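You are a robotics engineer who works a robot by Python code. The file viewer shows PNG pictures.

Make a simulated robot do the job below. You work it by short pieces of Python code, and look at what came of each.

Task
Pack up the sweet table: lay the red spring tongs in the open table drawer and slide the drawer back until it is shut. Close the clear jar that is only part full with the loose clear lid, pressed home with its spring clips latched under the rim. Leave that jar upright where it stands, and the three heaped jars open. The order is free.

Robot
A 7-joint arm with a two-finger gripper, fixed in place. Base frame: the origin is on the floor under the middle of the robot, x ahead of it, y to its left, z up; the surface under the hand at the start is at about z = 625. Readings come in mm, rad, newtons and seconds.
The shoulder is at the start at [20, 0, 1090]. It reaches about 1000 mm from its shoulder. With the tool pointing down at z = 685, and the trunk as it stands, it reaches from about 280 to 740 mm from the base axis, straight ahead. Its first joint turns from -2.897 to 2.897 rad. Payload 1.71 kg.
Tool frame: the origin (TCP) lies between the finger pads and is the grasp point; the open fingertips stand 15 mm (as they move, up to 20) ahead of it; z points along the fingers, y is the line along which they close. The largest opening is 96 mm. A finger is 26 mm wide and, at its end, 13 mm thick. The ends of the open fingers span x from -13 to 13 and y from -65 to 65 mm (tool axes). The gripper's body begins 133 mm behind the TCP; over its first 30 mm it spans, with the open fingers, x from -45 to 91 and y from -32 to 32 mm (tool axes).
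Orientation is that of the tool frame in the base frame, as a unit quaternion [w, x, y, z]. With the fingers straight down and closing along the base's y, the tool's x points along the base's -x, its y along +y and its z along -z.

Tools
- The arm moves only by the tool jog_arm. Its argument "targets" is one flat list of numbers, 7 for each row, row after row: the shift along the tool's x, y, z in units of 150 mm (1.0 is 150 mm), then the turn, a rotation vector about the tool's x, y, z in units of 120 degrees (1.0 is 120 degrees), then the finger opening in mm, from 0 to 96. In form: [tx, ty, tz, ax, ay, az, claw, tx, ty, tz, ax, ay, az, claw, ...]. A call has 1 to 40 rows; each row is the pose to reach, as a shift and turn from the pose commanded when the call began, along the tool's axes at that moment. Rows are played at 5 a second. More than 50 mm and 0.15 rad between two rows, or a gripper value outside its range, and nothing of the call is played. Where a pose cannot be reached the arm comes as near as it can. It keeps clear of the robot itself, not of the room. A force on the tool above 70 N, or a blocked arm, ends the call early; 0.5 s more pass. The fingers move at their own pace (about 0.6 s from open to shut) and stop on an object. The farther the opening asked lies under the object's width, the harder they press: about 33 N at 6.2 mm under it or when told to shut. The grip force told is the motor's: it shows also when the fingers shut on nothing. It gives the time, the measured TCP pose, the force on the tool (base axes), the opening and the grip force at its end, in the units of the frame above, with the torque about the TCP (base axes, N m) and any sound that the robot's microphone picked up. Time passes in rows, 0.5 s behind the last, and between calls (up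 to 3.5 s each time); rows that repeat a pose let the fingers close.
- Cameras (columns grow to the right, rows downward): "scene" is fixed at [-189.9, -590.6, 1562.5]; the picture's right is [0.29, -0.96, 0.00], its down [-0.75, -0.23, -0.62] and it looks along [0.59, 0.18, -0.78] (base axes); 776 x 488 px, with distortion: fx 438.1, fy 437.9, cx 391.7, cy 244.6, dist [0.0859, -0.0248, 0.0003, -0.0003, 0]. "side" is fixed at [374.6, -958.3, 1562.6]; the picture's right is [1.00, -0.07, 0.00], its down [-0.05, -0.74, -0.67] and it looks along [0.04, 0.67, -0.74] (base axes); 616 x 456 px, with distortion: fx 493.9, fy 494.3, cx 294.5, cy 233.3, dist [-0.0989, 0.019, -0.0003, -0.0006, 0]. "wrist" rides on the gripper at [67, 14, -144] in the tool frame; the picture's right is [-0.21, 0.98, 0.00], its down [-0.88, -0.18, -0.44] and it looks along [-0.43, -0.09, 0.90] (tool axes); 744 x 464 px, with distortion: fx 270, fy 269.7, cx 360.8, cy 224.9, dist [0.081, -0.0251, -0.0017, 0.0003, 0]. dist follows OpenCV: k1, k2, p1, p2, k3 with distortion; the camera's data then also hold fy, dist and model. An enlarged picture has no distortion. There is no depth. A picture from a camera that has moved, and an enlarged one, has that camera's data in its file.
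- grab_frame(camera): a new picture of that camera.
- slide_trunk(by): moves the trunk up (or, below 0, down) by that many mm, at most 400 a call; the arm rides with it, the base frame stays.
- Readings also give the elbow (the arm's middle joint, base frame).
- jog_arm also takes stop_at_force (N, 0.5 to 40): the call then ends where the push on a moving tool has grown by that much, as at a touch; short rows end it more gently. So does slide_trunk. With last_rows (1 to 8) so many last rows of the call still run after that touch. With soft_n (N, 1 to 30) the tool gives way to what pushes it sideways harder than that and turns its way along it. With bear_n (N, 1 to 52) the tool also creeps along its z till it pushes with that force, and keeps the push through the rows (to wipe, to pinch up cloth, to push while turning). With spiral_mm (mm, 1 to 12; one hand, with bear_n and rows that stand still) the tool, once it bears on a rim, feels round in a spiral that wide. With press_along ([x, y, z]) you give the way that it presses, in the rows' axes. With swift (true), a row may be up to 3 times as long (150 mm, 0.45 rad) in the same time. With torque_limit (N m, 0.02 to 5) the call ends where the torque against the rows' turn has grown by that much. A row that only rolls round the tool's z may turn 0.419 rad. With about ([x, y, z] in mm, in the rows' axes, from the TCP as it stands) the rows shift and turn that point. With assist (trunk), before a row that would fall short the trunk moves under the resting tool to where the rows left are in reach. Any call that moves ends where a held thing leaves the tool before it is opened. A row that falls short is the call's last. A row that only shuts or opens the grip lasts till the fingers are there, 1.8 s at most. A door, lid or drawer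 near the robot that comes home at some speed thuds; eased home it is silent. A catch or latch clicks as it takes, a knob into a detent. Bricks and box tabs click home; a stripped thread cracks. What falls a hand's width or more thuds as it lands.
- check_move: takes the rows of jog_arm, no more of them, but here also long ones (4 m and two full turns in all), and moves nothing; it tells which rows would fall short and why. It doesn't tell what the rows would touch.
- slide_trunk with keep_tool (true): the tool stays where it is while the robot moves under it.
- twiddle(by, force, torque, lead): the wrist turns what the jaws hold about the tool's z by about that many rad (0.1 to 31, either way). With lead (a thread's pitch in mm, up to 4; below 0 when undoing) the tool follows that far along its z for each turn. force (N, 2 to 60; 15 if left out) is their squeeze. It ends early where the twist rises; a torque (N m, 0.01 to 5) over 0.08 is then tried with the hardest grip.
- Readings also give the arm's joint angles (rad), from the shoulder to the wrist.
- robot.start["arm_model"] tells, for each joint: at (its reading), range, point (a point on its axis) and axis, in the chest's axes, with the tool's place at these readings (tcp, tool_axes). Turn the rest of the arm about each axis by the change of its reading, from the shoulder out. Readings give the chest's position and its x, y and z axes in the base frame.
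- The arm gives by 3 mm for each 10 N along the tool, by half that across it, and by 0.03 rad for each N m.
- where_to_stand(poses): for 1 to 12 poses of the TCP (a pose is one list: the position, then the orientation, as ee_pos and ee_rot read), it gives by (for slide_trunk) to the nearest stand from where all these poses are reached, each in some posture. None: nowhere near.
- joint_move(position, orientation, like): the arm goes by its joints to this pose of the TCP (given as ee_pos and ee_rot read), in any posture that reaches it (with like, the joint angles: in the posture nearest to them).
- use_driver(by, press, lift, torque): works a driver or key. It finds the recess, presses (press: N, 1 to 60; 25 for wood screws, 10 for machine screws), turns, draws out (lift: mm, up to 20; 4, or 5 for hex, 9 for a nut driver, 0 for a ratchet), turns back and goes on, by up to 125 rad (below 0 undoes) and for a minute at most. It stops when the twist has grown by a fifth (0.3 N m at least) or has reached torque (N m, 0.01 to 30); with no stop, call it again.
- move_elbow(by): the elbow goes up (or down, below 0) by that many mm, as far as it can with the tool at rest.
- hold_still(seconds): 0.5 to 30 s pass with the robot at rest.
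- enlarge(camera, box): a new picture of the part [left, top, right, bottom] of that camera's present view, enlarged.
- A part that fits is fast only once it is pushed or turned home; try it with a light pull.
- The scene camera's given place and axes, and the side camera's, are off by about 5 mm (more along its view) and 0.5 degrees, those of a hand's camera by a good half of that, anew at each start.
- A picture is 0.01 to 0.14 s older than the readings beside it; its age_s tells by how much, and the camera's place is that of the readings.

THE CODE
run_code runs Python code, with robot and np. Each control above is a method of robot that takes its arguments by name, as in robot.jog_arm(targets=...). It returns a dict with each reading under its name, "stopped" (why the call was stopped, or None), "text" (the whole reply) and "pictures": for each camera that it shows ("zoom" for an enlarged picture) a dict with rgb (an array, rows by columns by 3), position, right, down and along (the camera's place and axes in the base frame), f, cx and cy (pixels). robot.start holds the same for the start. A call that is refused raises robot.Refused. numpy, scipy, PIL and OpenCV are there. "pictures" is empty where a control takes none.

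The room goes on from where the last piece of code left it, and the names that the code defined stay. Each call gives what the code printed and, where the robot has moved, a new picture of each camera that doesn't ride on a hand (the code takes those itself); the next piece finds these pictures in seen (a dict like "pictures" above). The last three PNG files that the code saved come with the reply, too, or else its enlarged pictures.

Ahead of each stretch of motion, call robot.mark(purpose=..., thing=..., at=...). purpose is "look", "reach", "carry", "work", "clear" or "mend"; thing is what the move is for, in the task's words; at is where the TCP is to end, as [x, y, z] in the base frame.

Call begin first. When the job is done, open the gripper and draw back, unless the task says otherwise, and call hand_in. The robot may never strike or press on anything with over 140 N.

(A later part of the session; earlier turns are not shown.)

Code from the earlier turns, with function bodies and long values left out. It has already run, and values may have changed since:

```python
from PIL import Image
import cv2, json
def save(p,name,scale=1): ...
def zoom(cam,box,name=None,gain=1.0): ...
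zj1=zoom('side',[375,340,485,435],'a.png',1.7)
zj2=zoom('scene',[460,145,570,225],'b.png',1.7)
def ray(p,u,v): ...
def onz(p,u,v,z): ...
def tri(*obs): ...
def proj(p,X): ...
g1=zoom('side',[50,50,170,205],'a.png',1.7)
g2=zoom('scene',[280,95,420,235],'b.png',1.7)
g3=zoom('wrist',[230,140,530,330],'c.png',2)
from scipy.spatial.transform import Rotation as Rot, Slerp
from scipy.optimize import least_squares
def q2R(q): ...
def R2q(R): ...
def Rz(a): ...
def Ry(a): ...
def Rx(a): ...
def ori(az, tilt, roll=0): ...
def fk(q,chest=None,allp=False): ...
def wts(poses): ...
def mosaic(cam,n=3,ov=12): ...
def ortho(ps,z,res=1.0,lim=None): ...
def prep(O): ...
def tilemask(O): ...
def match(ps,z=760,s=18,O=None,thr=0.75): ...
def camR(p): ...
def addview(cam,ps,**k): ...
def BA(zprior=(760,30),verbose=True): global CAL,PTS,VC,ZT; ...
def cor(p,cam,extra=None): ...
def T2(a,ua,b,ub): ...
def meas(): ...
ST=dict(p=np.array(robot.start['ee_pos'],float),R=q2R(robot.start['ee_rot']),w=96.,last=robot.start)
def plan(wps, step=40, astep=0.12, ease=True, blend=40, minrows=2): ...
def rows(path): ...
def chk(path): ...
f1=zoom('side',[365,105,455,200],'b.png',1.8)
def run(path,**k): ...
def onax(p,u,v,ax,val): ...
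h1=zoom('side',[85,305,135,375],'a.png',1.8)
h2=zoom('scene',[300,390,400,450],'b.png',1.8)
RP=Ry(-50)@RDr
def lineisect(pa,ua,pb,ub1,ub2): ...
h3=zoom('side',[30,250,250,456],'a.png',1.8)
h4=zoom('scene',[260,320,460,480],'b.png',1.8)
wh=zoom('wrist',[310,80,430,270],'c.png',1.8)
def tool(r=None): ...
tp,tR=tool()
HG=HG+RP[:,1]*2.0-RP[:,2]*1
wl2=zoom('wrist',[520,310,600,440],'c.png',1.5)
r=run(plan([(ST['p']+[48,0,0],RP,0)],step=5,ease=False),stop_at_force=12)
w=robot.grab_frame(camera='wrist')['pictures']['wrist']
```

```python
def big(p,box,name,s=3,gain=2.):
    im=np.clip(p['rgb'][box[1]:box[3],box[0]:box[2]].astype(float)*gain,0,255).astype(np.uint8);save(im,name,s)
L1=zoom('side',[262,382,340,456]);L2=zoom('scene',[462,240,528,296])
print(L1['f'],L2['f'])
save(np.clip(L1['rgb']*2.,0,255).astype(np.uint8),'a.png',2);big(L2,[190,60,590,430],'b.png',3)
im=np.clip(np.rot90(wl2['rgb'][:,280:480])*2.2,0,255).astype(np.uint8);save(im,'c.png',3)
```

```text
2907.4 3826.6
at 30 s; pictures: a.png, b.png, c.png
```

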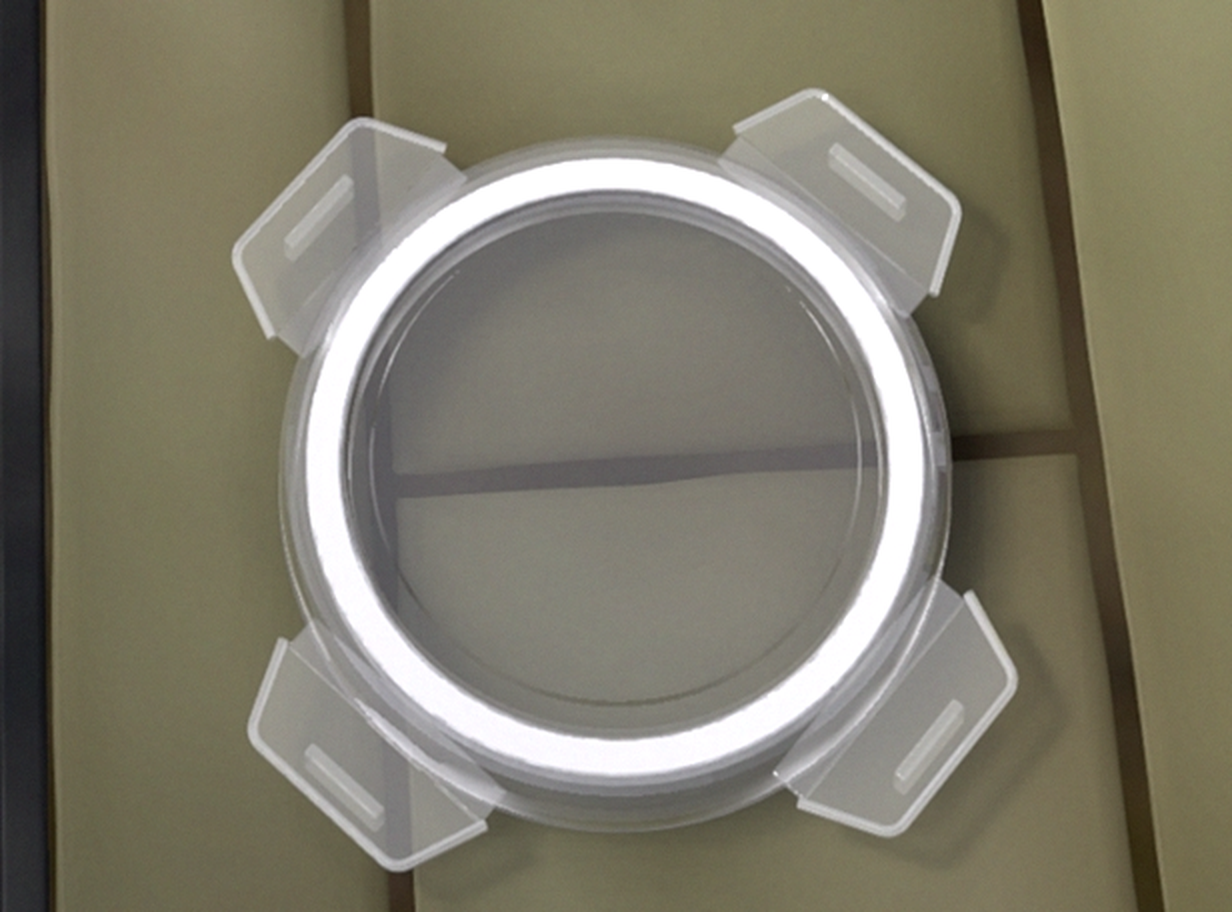

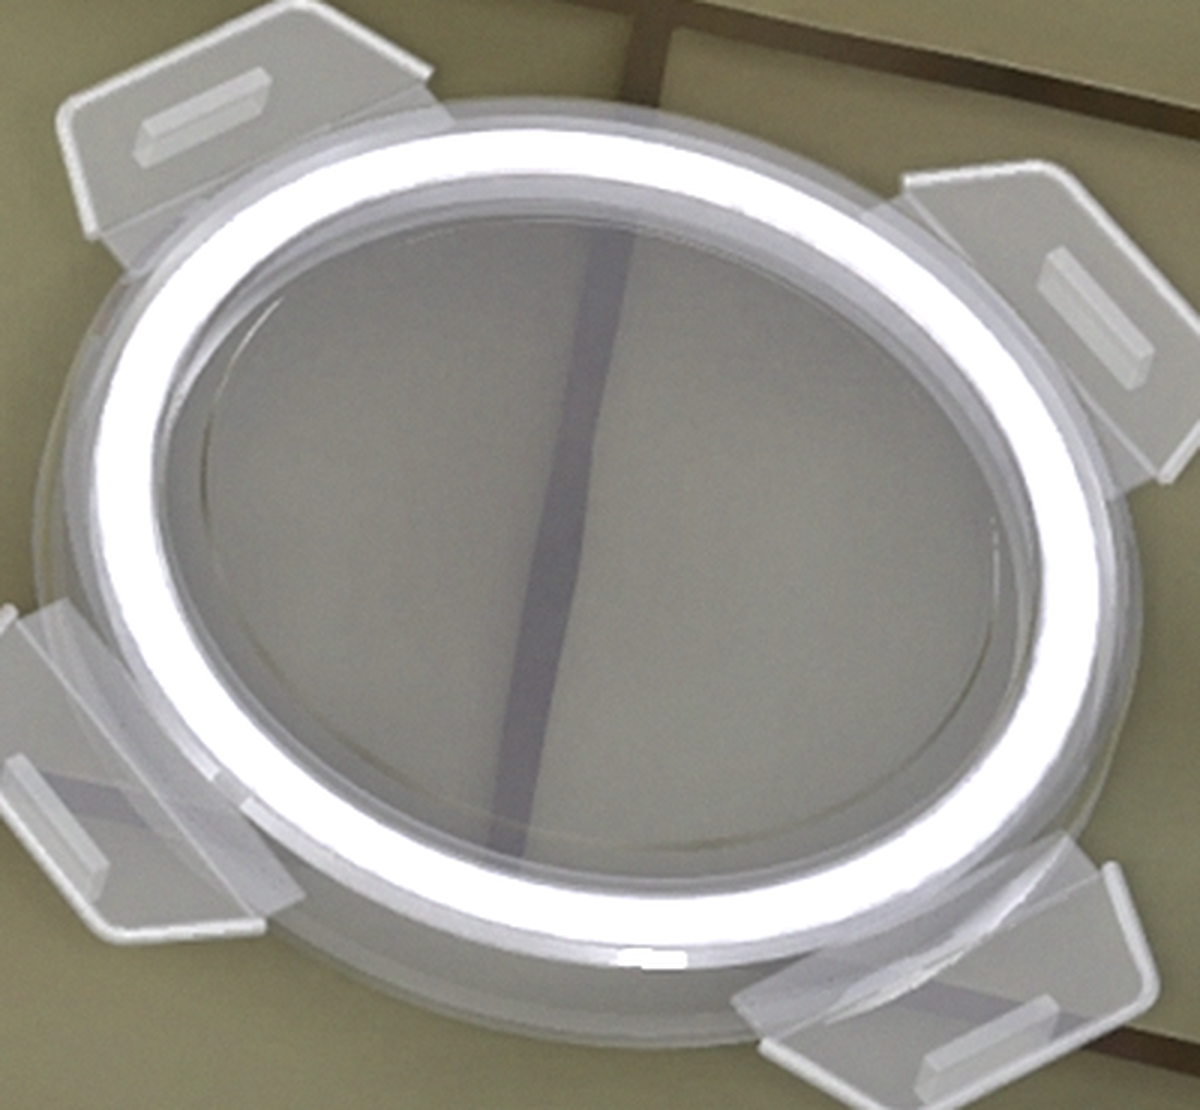

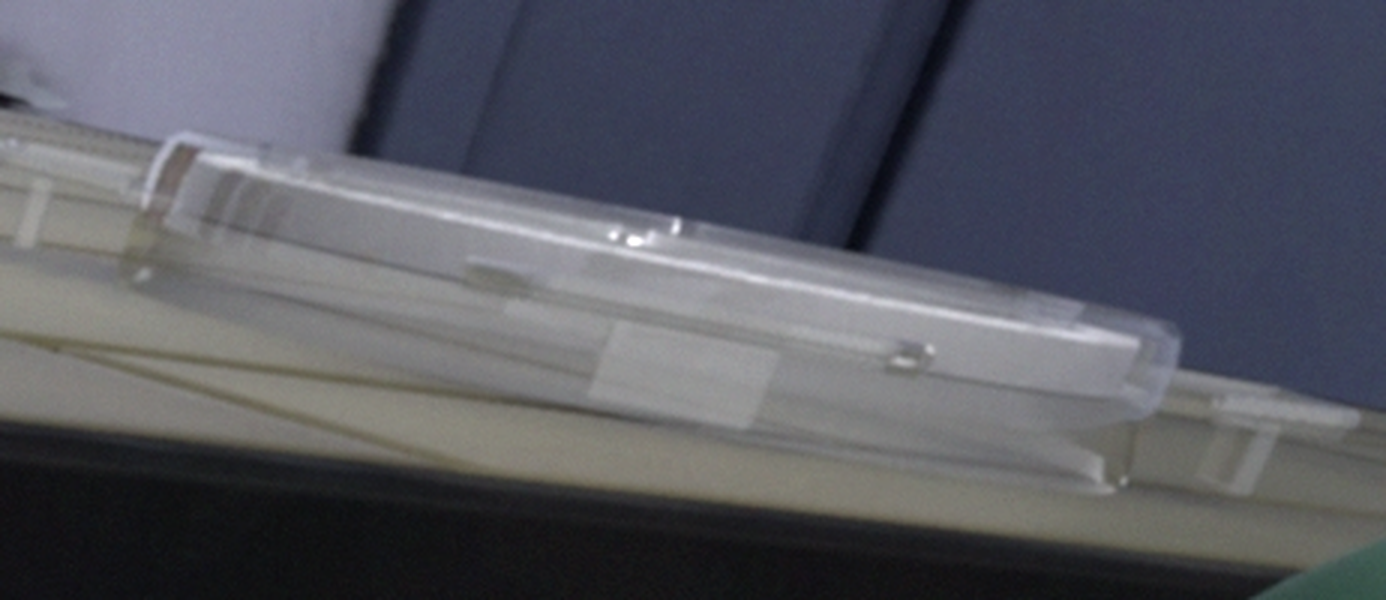

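```python
def ringpts(p,c,r0,r1,n=120,mode='fall',ch=2,angs=None,sm=1.0):
    g=cv2.GaussianBlur(p['rgb'][...,ch].astype(np.float32),(0,0),sm);rs=np.arange(r0,r1,0.05);out=[];H,W=g.shape
    for a in (np.linspace(0,2*np.pi,n,endpoint=False) if angs is None else np.radians(angs)):
        uv=proj(p,np.array(c)+np.outer(rs,[np.cos(a),np.sin(a),0])).astype(np.float32)
        if uv.min()<1 or uv[:,0].max()>W-2 or uv[:,1].max()>H-2: continue
        v=cv2.remap(g,uv[None,:,0].copy(),uv[None,:,1].copy(),cv2.INTER_CUBIC)[0]
        d=np.gradient(cv2.GaussianBlur(v[None],(0,0),3)[0])
        out.append(uv[d.argmin() if mode=='fall' else d.argmax()])
    return np.array(out)
def fitcircle(obs,c,r,tilt=False,fixr=None):
    O=[];D=[]
    for p,uv in obs:
        for u,v in uv: o,d=ray(p,u,v);O.append(o);D.append(d)
    O=np.array(O);D=np.array(D)
    def f(x):
        n=np.array([x[4],x[5],1]) if tilt else np.array([0,0,1.])
        X=O+D*(((x[:3]-O)@n)/(D@n))[:,None];return np.linalg.norm(X-x[:3],axis=1)-(fixr or x[3])
    s=least_squares(f,list(c)+[r]+([0,0] if tilt else []),loss='cauchy',f_scale=0.2);return s.x,float(np.median(np.abs(s.fun)))
a,b=cor(L1,'side'),cor(L2,'scene')
c0=tri((a,615/2,466/2),(b,190+597/3,60+537/3));print(c0);c0=c0[0]
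for nm,(u,v) in dict(ringL=(306,466),ringR=(924,466),topL=(289,466),topR=(944,466),botL=(279,490),botR=(951,480)).items(): print(nm,onz(a,u/2,v/2,c0[2] if nm[:3]!='bot' else ZT+3))
LO=[(L1,'side',ringpts(a,c0,36,43)),(L2,'scene',ringpts(b,c0,36,43))]
print(fitcircle([(cor(p,c),uv) for p,c,uv in LO],c0,40))
for (u,v) in [(446,148),(466,180),(358,117),(233,257),(268,338),(300,357),(735,128),(722,160),(815,88),(961,208),(938,295),(908,317),(972,592),(941,577),(1017,680),(890,835),(799,806),(775,773),(487,827),(503,794),(397,871),(248,732),(281,638),(313,621)]:
    X=onz(a,u/2,v/2,ZT+9)-c0;print((u,v),X[:2],round(np.hypot(*X[:2]),1),round(np.degrees(np.arctan2(X[1],X[0])),1))
J1=zoom('side',[392,338,472,408]);J2=zoom('scene',[480,143,552,190])
a,b=cor(J1,'side'),cor(J2,'scene')
cj=T2(zj1,(311,152),zj2,(398,123))[0];print(cj)
JO=[(J1,'side',ringpts(a,cj,37,47)),(J2,'scene',ringpts(b,cj,37,47))]
print('jar outer',fitcircle([(cor(p,c),uv) for p,c,uv in JO],cj,40))
print('jar inner',fitcircle([(a,ringpts(a,cj,34,43,mode='rise')),(b,ringpts(b,cj,34,43,mode='rise'))],cj,40))
big(J1,[100,30,520,420],'a.png',2.5);big(J2,[140,60,640,430],'b.png',2.5)
```

```text
(array([ 412.09, -650.92,  764.13]), [0.1, 0.1])
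ringL [ 370.18 -648.08  764.13]
ringR [ 454.14 -653.54  764.13]
topL [ 367.87 -647.93  764.13]
topR [ 456.85 -653.72  764.13]
botL [ 366.3  -648.99  758.66]
botR [ 458.13 -653.6   758.66]
(array([ 411.89, -650.43,  765.64,   41.88]), 0.16190103349786966)
(446, 148) [-20.42  46.31] 50.6 113.8
(466, 180) [-17.87  41.45] 45.1 113.3
(358, 117) [-32.62  51.68] 61.1 122.3
(233, 257) [-50.92  32.46] 60.4 147.5
(268, 338) [-46.45  20.67] 50.8 156.0
(300, 357) [-42.14  17.72] 45.7 157.2
(735, 128) [20.58 46.6 ] 50.9 66.2
(722, 160) [18.33 42.03] 45.9 66.4
(815, 88) [32.46 51.77] 61.1 57.9
(961, 208) [51.17 32.89] 60.8 32.7
(938, 295) [46.56 20.7 ] 51.0 24.0
(908, 317) [42.06 17.87] 45.7 23.0
(972, 592) [ 46.55 -20.08] 50.7 -23.3
(941, 577) [ 42.63 -17.83] 46.2 -22.7
(1017, 680) [ 51.18 -31.94] 60.3 -32.0
(890, 835) [ 32.25 -50.52] 59.9 -57.4
(799, 806) [ 20.75 -46.11] 50.6 -65.8
(775, 773) [ 18.   -41.75] 45.5 -66.7
(487, 827) [-20.16 -46.09] 50.3 -113.6
(503, 794) [-17.82 -42.08] 45.7 -113.0
(397, 871) [-32.16 -50.82] 60.1 -122.3
(248, 732) [-50.91 -32.01] 60.1 -147.8
(281, 638) [-46.13 -20.11] 50.3 -156.4
(313, 621) [-41.78 -18.16] 45.6 -156.5
[ 601.27 -645.69  898.28]
jar outer (array([ 600.67, -644.98,  899.71,   43.14]), 0.20305547066765328)
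jar inner (array([ 600.66, -644.92,  902.82,   39.14]), 0.21197853469946182)
at 30 s; pictures: a.png, b.png
```

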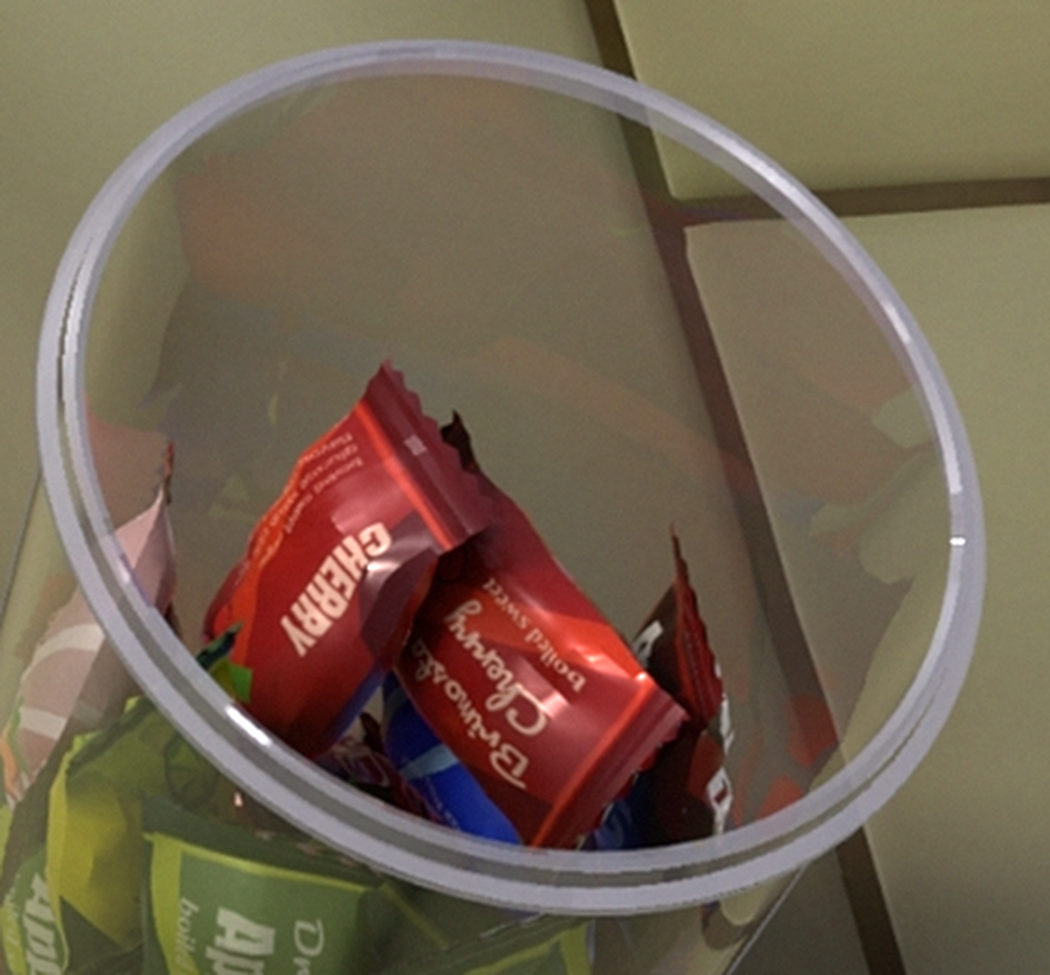

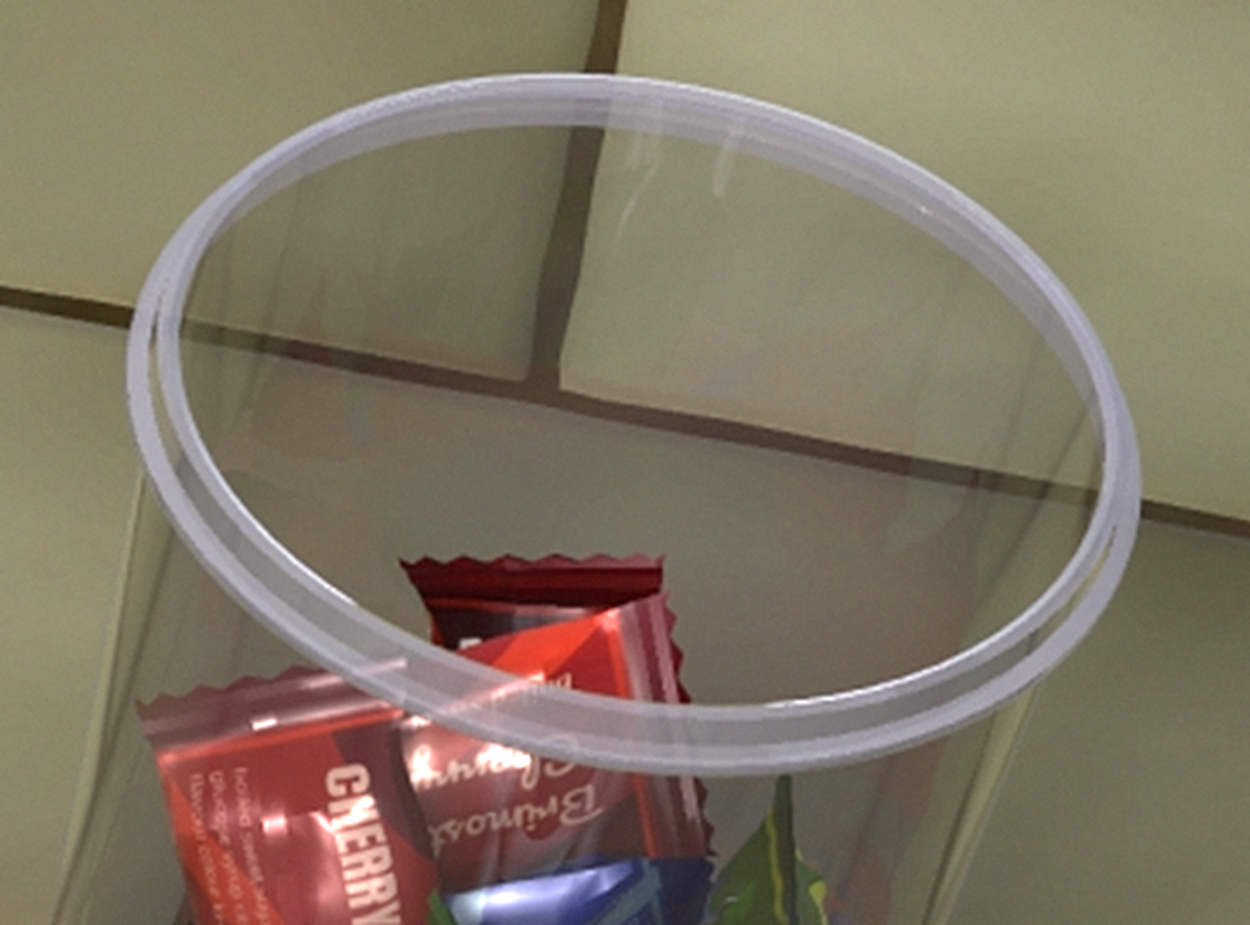

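```python
def intool(p,r):
    tp,tR=tool(r);q=dict(p);q['position']=tR.T@(p['position']-tp)
    for k in('right','down','along'): q[k]=tR.T@p[k]
    return q
gw=intool(cor(g3,'wrist'),robot.start);print(gw['position'])
big(g3,[60,150,220,340],'a.png',5,2);big(g3,[490,65,650,255],'b.png',5,2)
A=np.hstack([np.array(Image.open('a.png')),np.array(Image.open('b.png'))]);save(A,'a.png')
big(g2,[205,270,325,400],'b.png',6,1.6);big(g2,[475,335,595,465],'c.png',6,1.6)
A=np.hstack([np.array(Image.open('b.png')),np.array(Image.open('c.png'))]);save(A,'b.png')
big(g1,[305,185,405,285],'c.png',7,2);big(f1,[315,275,415,375],'d.png',7,2)
A=np.hstack([np.array(Image.open('c.png')),np.array(Image.open('d.png'))]);save(A,'c.png')
import os;os.remove('d.png')
```

```text
[  65.41   12.24 -145.42]
at 30 s; pictures: a.png, b.png, c.png
```

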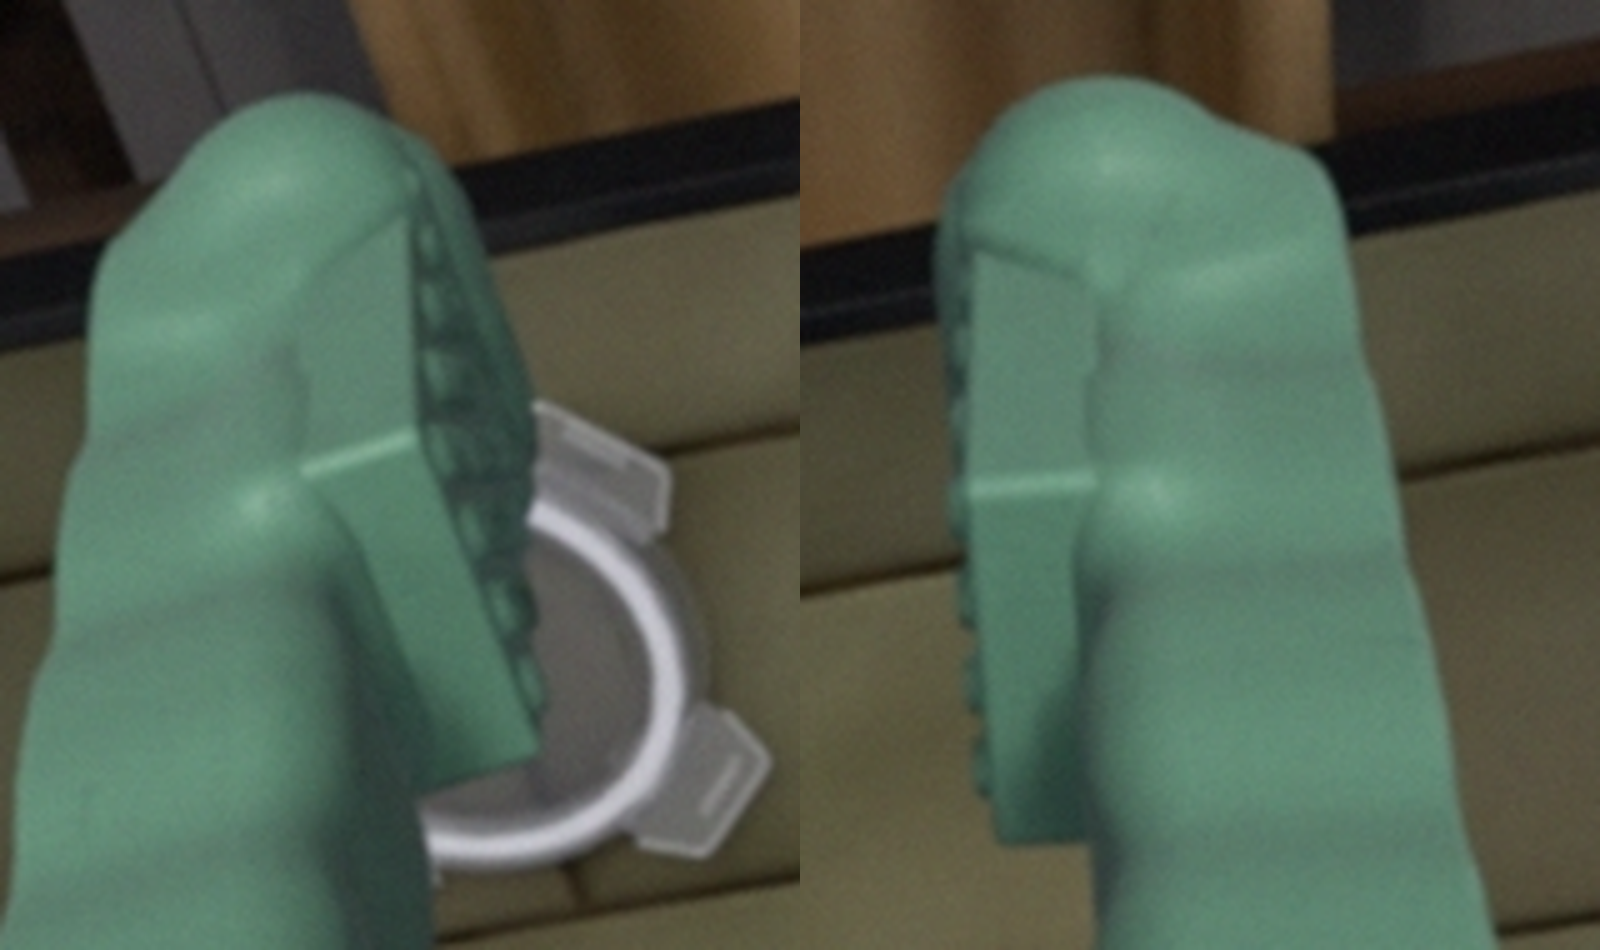

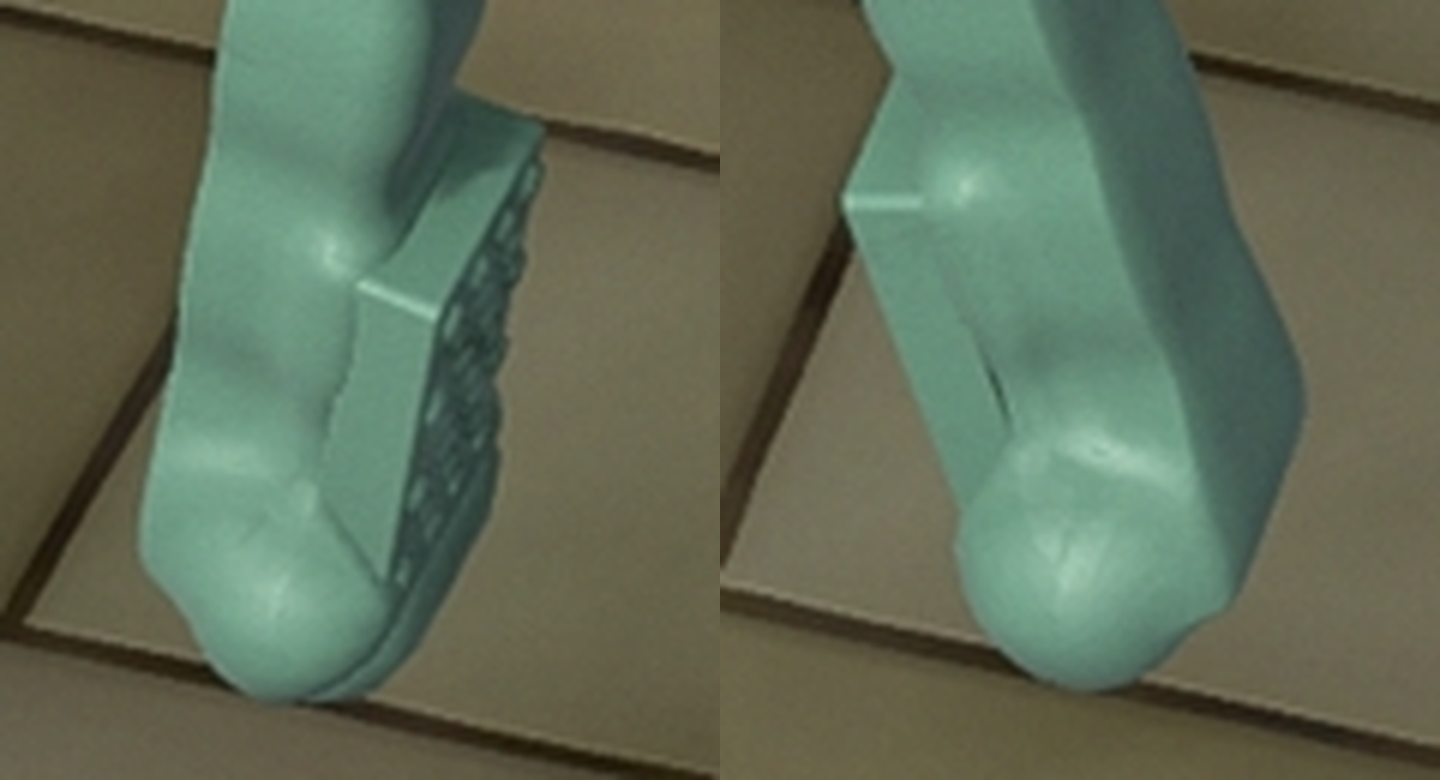

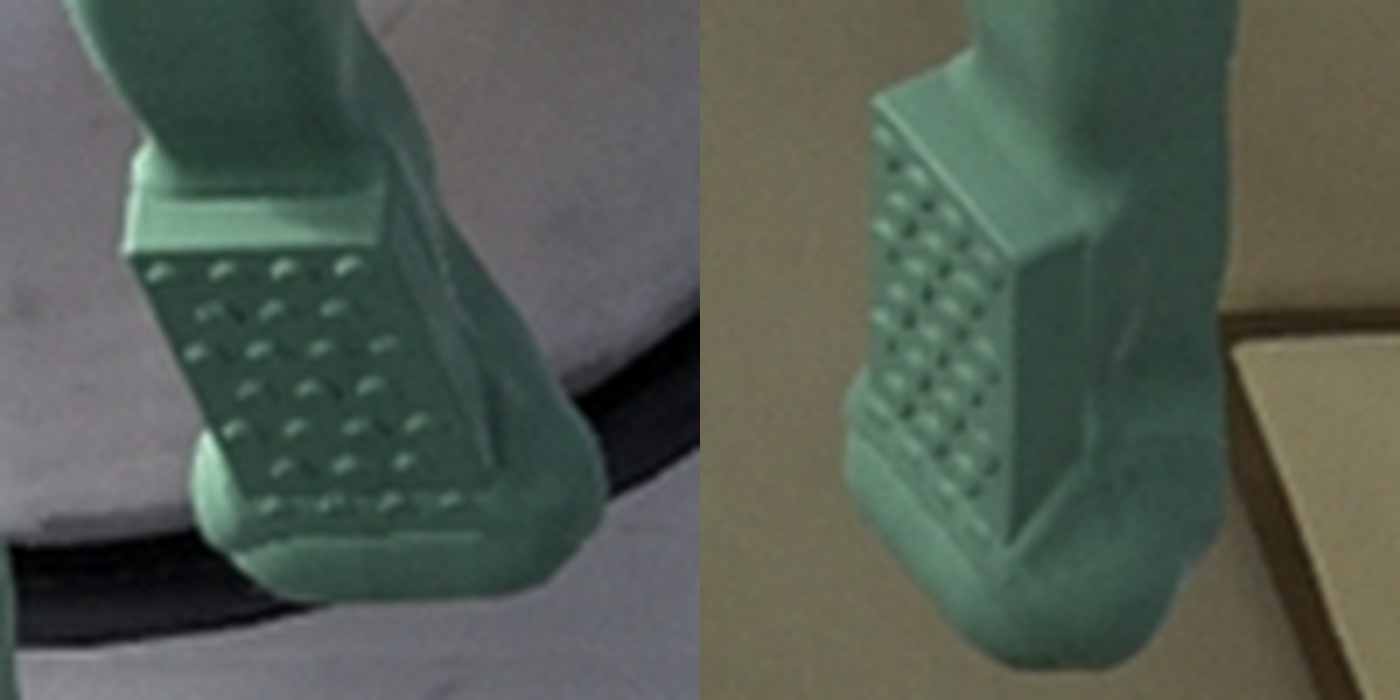

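```python
gs=intool(cor(g1,'side'),robot.start);gc=intool(cor(g2,'scene'),robot.start)
print('+y top +x',tri((gw,523.2,163),(gc,277.3,322.8),(gs,322.7,220.7)),tri((gc,277.3,322.8),(gs,322.7,220.7)))
print('+y top -x',tri((gw,529.2,233),(gc,295.4,290.6),(gs,358.6,219.7)),tri((gc,295.4,290.6),(gs,358.6,219.7)))
print('+y bot +x',tri((gw,524.6,112.6),(gc,269.3,367.9),(gs,339.6,256)),tri((gc,269.3,367.9),(gs,339.6,256)))
print('-y top +x',tri((gw,142.6,236.8),(gc,494.9,368.3)))
for x in (7.5,):
    print('wrist x=',x,[onax(gw,u,v,0,x) for u,v in ((523.2,163),(524.6,112.6),(142.6,236.8),(141.2,192))],[onax(gw,u,v,0,-x) for u,v in ((529.2,233),(167.2,300))])
    print('scene',[onax(gc,u,v,0,x) for u,v in ((277.3,322.8),(269.3,367.9),(494.9,368.3),(205+295/6,270+595/6),(475+360/6,335+570/6))])
```

```text
+y top +x (array([  5.73,  40.79, -18.45]), [0.4, 0.3, 0.2]) (array([  5.92,  40.62, -18.42]), [0.1, 0.1])
+y top -x (array([-11.21,  40.58, -18.66]), [0.4, 0.2, 0.3]) (array([-11.11,  40.25, -18.74]), [0.1, 0.1])
+y bot +x (array([ 6.04, 47.93,  7.36]), [0.4, 0.5, 0.1]) (array([ 5.96, 47.55,  7.17]), [0.2, 0.2])
-y top +x (array([  4.85, -42.09, -17.9 ]), [0.0, 0.0])
wrist x= 7.5 [array([  7.5 ,  40.01, -23.05]), array([ 7.5 , 47.5 ,  4.07]), array([  7.5 , -39.7 , -23.57]), array([  7.5 , -46.71,   1.74])] [array([ -7.5 ,  39.51, -25.16]), array([ -7.5 , -38.71, -25.72])]
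scene [array([  7.5 ,  39.68, -20.03]), array([ 7.5 , 46.56,  5.59]), array([  7.5 , -42.95, -20.77]), array([ 7.5 , 53.11,  8.23]), array([  7.5 , -57.69,   7.39])]
at 30 s; pictures: none, as the robot has not moved
```

```python
LC=np.array([411.9,-650.4,ZT]);JC=np.array([600.7,-645,904.])
def tcp_for(c,R,pt): return np.array(c)-R@np.array(pt)
CP=[6.3,0,7.0]  # lower end of the tip capsule, a little behind
for t in (33,35,37,39,41,44):
    RL=ori(-90,t);RJ=ori(-48,t)
    pl=tcp_for(LC+[0,0,8],RL,CP);pj=tcp_for(JC+[0,0,-1],RJ,CP)
    print(t,pl,pj,wts([(pl,RL)])['text'],wts([(pj,RJ)])['text'],wts([(pl,RL),(pj,RJ),(pj+[3,-3,35],RJ)])['text'])
    path=[(ST['p']-RP[:,2]*60,RP,28),(np.array([260,-500,850.]),Slerp([0,1],Rot.from_matrix([RP,RL]))(0.4).as_matrix(),96),(pl+[0,0,50],RL,96),(pl,RL,96),(pl+[0,0,150],RL,96),(pj+[0,0,35],RJ,96),(pj,RJ,96)]
    chk(path)
for az in (-3,-93):
    for t in (60,70,80,90):
        R=ori(az,t);print(az,t,wts([(tcp_for(JC,R,[0,0,8]),R)])['text'])
```

```text
33 [ 411.9  -651.87  772.96] [ 601.68 -646.09  912.3 ] by: -100.0 by: None by: None
7 rows: every row is in reach
35 [ 411.9  -651.55  773.01] [ 601.47 -645.85  912.35] by: -100.0 by: None by: None
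7 rows: every row is in reach
37 [ 411.9  -651.22  773.04] [ 601.25 -645.61  912.38] by: -100.0 by: None by: None
7 rows: every row is in reach
39 [ 411.9  -650.89  773.06] [ 601.03 -645.36  912.4 ] by: -100.0 by: None by: None
7 rows: every row is in reach
41 [ 411.9  -650.56  773.08] [ 600.81 -645.12  912.42] by: -100.0 by: 0.0 by: 0.0
7 rows: every row is in reach
44 [ 411.9  -650.07  773.07] [ 600.48 -644.75  912.41] by: -100.0 by: 0.0 by: 0.0
7 rows: every row is in reach
-3 60 by: None
-3 70 by: None
-3 80 by: None
-3 90 by: None
-93 60 by: None
-93 70 by: None
-93 80 by: None
-93 90 by: None
at 30 s; pictures: scene, side
```

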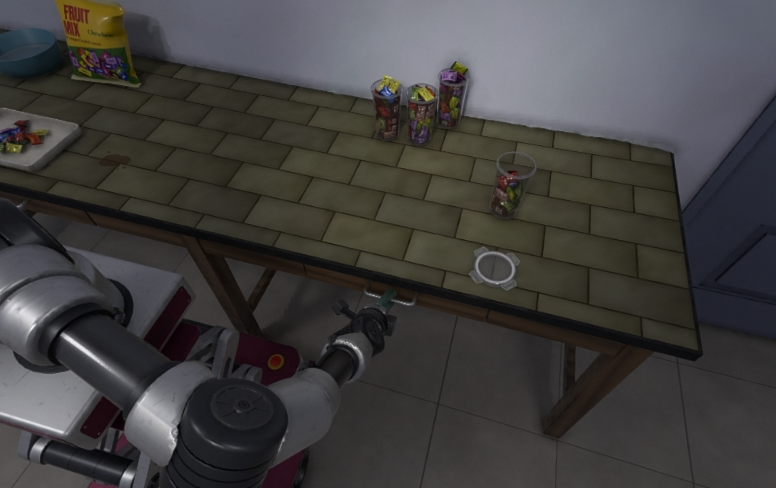

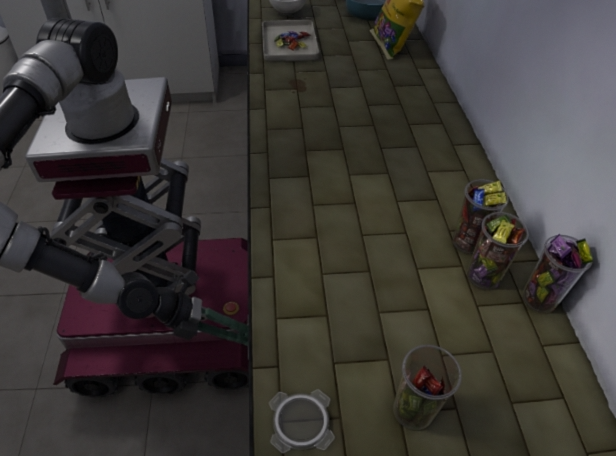

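```python
print(ST['last']['chest axes'],ST['last']['elbow'])
def pre(t):
    RL=ori(-90,t);pl=tcp_for(LC+[0,0,8],RL,CP)
    return [(ST['p']-RP[:,2]*60,RP,28),(np.array([260,-500,850.]),Slerp([0,1],Rot.from_matrix([RP,RL]))(0.4).as_matrix(),96),(pl+[0,0,50],RL,96),(pl,RL,96),(pl+[0,0,150],RL,96)]
for t in (22,25,27,29,31):
    RJ=ori(-48,t);pj=tcp_for(JC+[0,0,-1],RJ,CP);print(t,end=' ');chk(pre(t)+[(pj+[0,0,30],RJ,96),(pj,RJ,96)])
for az in (-3,-93):
    for t in (45,52,60,70,80,90):
        R=ori(az,t);print(az,t,end=' ');chk(pre(35)+[(tcp_for(JC+[0,0,20],R,[0,0,8]),R,96)])
```

```text
[[0.9999, -0.0002, 0.0164], [0.0002, 1.0, 0.0002], [-0.0164, -0.0002, 0.9999]] [-101.9, -384.0, 1068.2]
22 7 rows: would fall short: row 6, 7 (row 6: the arm is stretched; short by 61.0 mm and 0.227 rad; no clear posture reaches the last pose from here; it does with the tool turned by [-0.384, -0.349, 0.0] rad about the base axes; with assist the robot looks for a place from which the rows are in reach)
25 7 rows: would fall short: row 6, 7 (row 6: the arm is stretched; short by 37.0 mm and 0.14 rad; no clear posture reaches the last pose from here; it does with the tool turned by [-0.384, -0.349, 0.0] rad about the base axes; with assist the robot looks for a place from which the rows are in reach)
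27 7 rows: would fall short: row 6, 7 (row 6: the arm is stretched; short by 21.0 mm and 0.07 rad; no clear posture reaches the last pose from here; it does with the tool turned by [-0.052, -0.489, 0.175] rad about the base axes; with assist the robot looks for a place from which the rows are in reach)
29 7 rows: would fall short: row 6 (row 6: the arm is stretched; short by 7.0 mm and 0.017 rad; another posture of the arm reaches the last pose; with assist the robot looks for a place from which the rows are in reach)
31 7 rows: every row is in reach
-3 45 6 rows: every row is in reach
-3 52 6 rows: every row is in reach
-3 60 6 rows: every row is in reach
-3 70 6 rows: every row is in reach
-3 80 6 rows: every row is in reach
-3 90 6 rows: every row is in reach
-93 45 6 rows: would fall short: row 6 (row 6: the arm is stretched; short by 8.0 mm and 0.0 rad; no clear posture reaches the last pose from here; it does with the tool turned by [-0.017, -0.367, 0.367] rad about the base axes; with assist the robot looks for a place from which the rows are in reach)
-93 52 6 rows: every row is in reach
-93 60 6 rows: every row is in reach
-93 70 6 rows: every row is in reach
-93 80 6 rows: every row is in reach
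-93 90 6 rows: every row is in reach
at 30 s; pictures: scene, side
```

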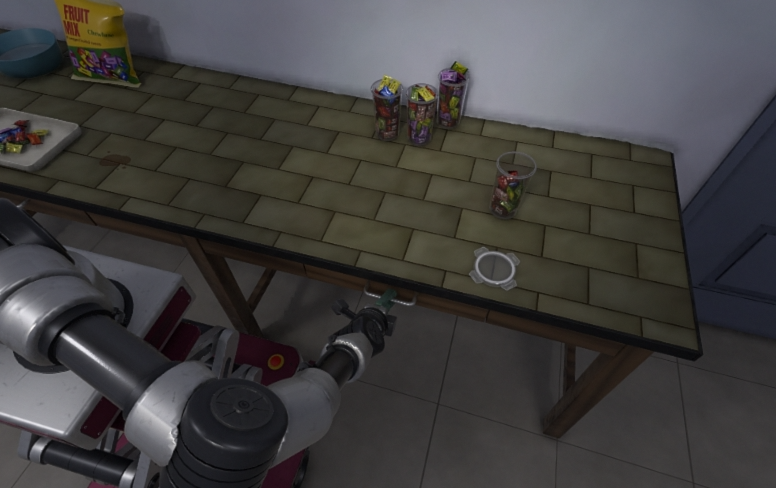

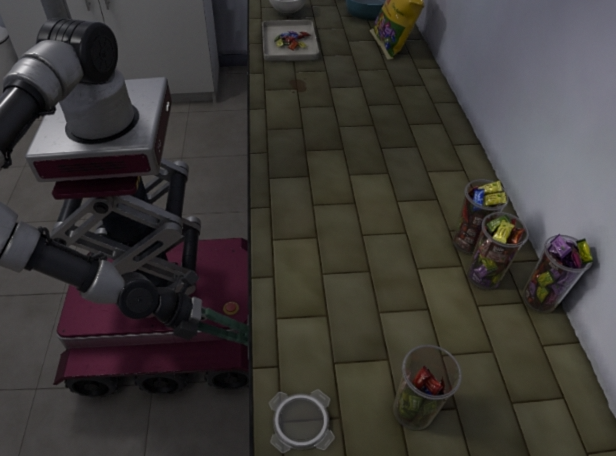

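```python
TL=35;RL=ori(-90,TL);RJ=ori(-48,TL)
pl=tcp_for(LC+[0,0,8],RL,CP)
p0=ST['p'].copy();pb=p0-RP[:,2]*75
robot.mark(purpose='clear',thing='table drawer handle',at=[float(v) for v in pb])
ST['w']=24
r=run([(p0,RP,24)]+plan([(pb,RP,24)],step=30))
robot.mark(purpose='reach',thing='loose clear lid',at=[float(v) for v in pl])
Rm=Slerp([0,1],Rot.from_matrix([RP,RL]))(0.35).as_matrix()
path=plan([([240,-470,860],Rm,40),(pl+[0,0,85],RL,96),(pl+[0,0,36],RL,96)],blend=60)
c=robot.check_move(targets=rows(path));print(len(path),c['text'])
if 'every row' in c['text']: r=run(path)
w=robot.grab_frame(camera='wrist')['pictures']['wrist'];save(np.clip(w['rgb']*2.,0,255).astype(np.uint8),'a.png',1.3)
k1=zoom('side',[245,345,360,456],'b.png',1.8);k2=zoom('scene',[450,205,560,305],'c.png',1.8)
```

```text
time_s: 32.2
ee_pos: [264.3, -430.5, 718.0]
ee_rot: [0.301, 0.639, 0.642, 0.298]
force: [-0.8, -0.1, -1.1]
moment: [-0.04, -0.03, -0.06]
gripper_width: 23.7
grasp_force: 0.0
joint angles: [2.065, 1.412, 0.785, 1.953, 0.525, 0.108, -0.768]
trunk travel left (down, up): [-167.0, 218.0]
chest position: [-17.4, 0.0, 1089.1]
cmd [ 266.05 -432.    718.01] err [-1.75  1.5  -0.01] mrad [-5.64 -2.13  2.05]
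14 every row is in reach
time_s: 36.2
ee_pos: [410.2, -650.1, 812.0]
ee_rot: [0.213, 0.673, 0.674, -0.217]
force: [-0.3, -0.3, -0.4]
moment: [0.02, -0.01, -0.03]
gripper_width: 95.6
grasp_force: 0.2
joint angles: [0.546, 1.185, -0.71, 1.347, 0.698, 0.314, 0.243]
trunk travel left (down, up): [-167.0, 218.0]
chest position: [17.5, -0.1, 1087.5]
cmd [ 411.9  -651.55  809.01] err [-1.7   1.45  2.99] mrad [-7.14  5.82 -0.35]
at 36 s; pictures: scene, side, a.png, b.png, c.png
```

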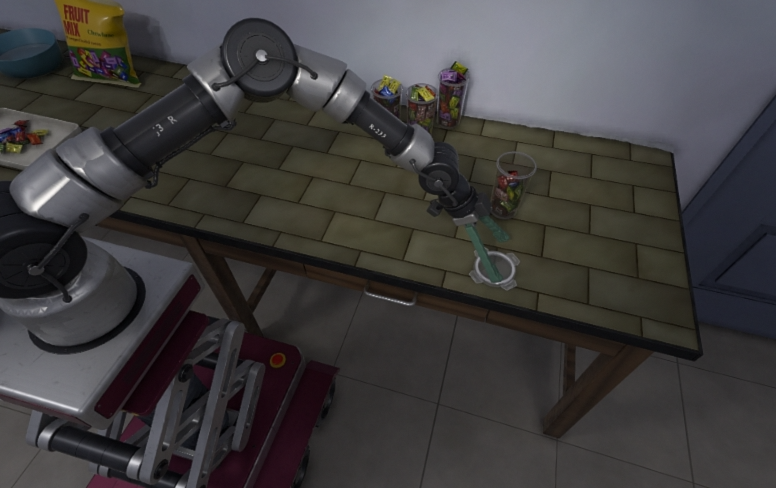

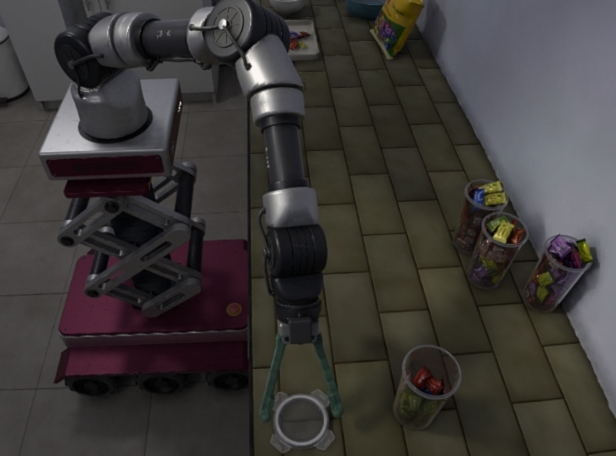

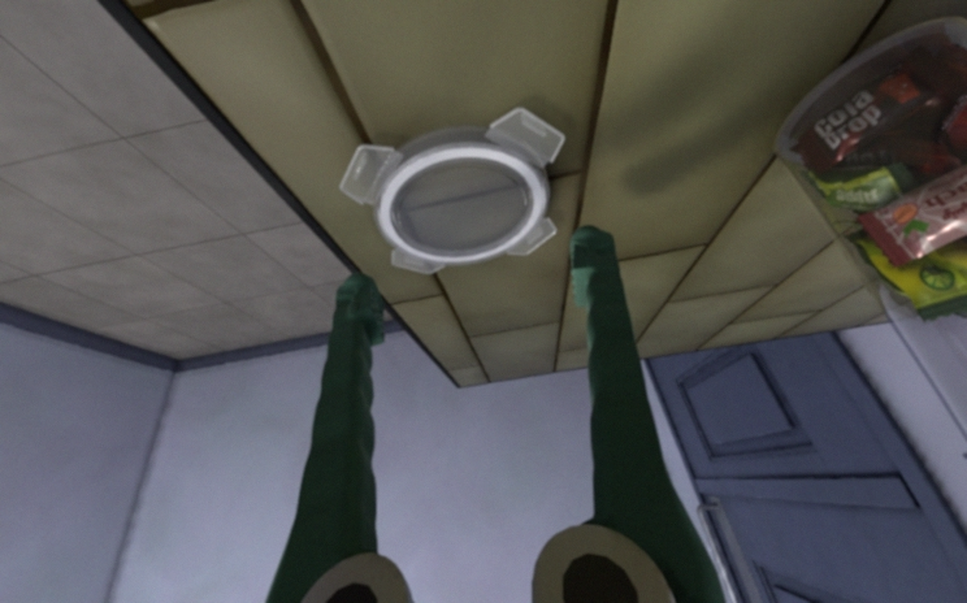

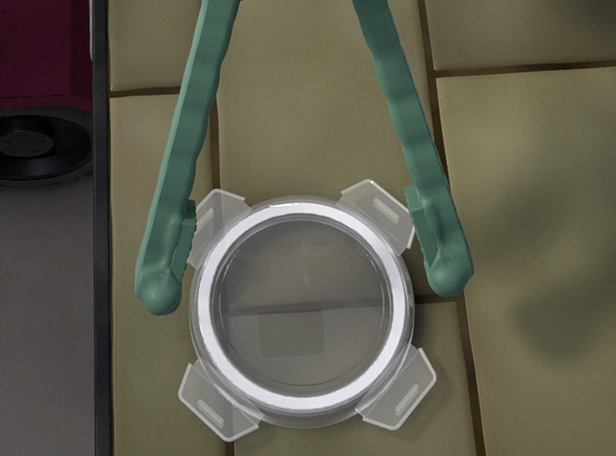

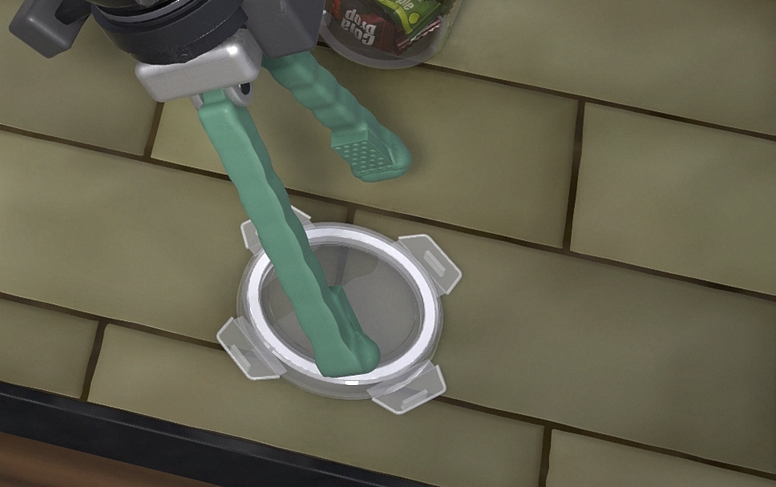

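```python
rL=ST['last'];tp,tR=tool()
k1=zoom('side',[252,378,350,440]);k2=zoom('scene',[470,215,535,290]);k3=zoom('wrist',[240,70,490,280])
PADS=np.array([[x,s*y,z] for s in (-1,1) for (y,z) in ((41.4,-18.5),(48.5,7.3)) for x in (8.5,-8.5)])
def over(p,pts,box,name,s=3,gain=2.,lines=()):
    im=np.clip(p['rgb'][box[1]:box[3],box[0]:box[2]].astype(float)*gain,0,255).astype(np.uint8)
    im=cv2.resize(im,None,fx=s,fy=s,interpolation=cv2.INTER_CUBIC)
    f=lambda X:((proj(p,X)-box[:2]+0.5)*s-0.5)
    if len(pts):
        for u,v in f(pts): cv2.circle(im,(int(round(u)),int(round(v))),2,(255,0,0),-1)
    for L in lines: cv2.polylines(im,[np.round(f(L)*16).astype(np.int32)],False,(255,255,0),1,cv2.LINE_AA,4)
    if name: save(im,name)
    return im
W=tp+PADS@tR.T
over(cor(k1,'side'),W,[30,70,600,330],'a.png',3)
over(cor(k2,'scene'),W,[280,60,500,460],'b.png',3)
cw=cor(k3,'wrist');uv=ringpts(cw,[411.9,-650.4,765.6],36,47)
print(fitcircle([(cw,uv)],[411.9,-650.4,765.6],41.9,fixr=41.88))
def circ(c,r,n=80): a=np.linspace(0,2*np.pi,n);return np.array(c)+r*np.c_[np.cos(a),np.sin(a),0*a]
over(cw,W,[80,0,660,464],'c.png',2,lines=[circ([411.9,-650.4,765.6],41.9)]);
```

```text
(array([ 409.25, -652.81,  767.64,   41.9 ]), 0.1701514354919702)
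at 36 s; pictures: a.png, b.png, c.png
```

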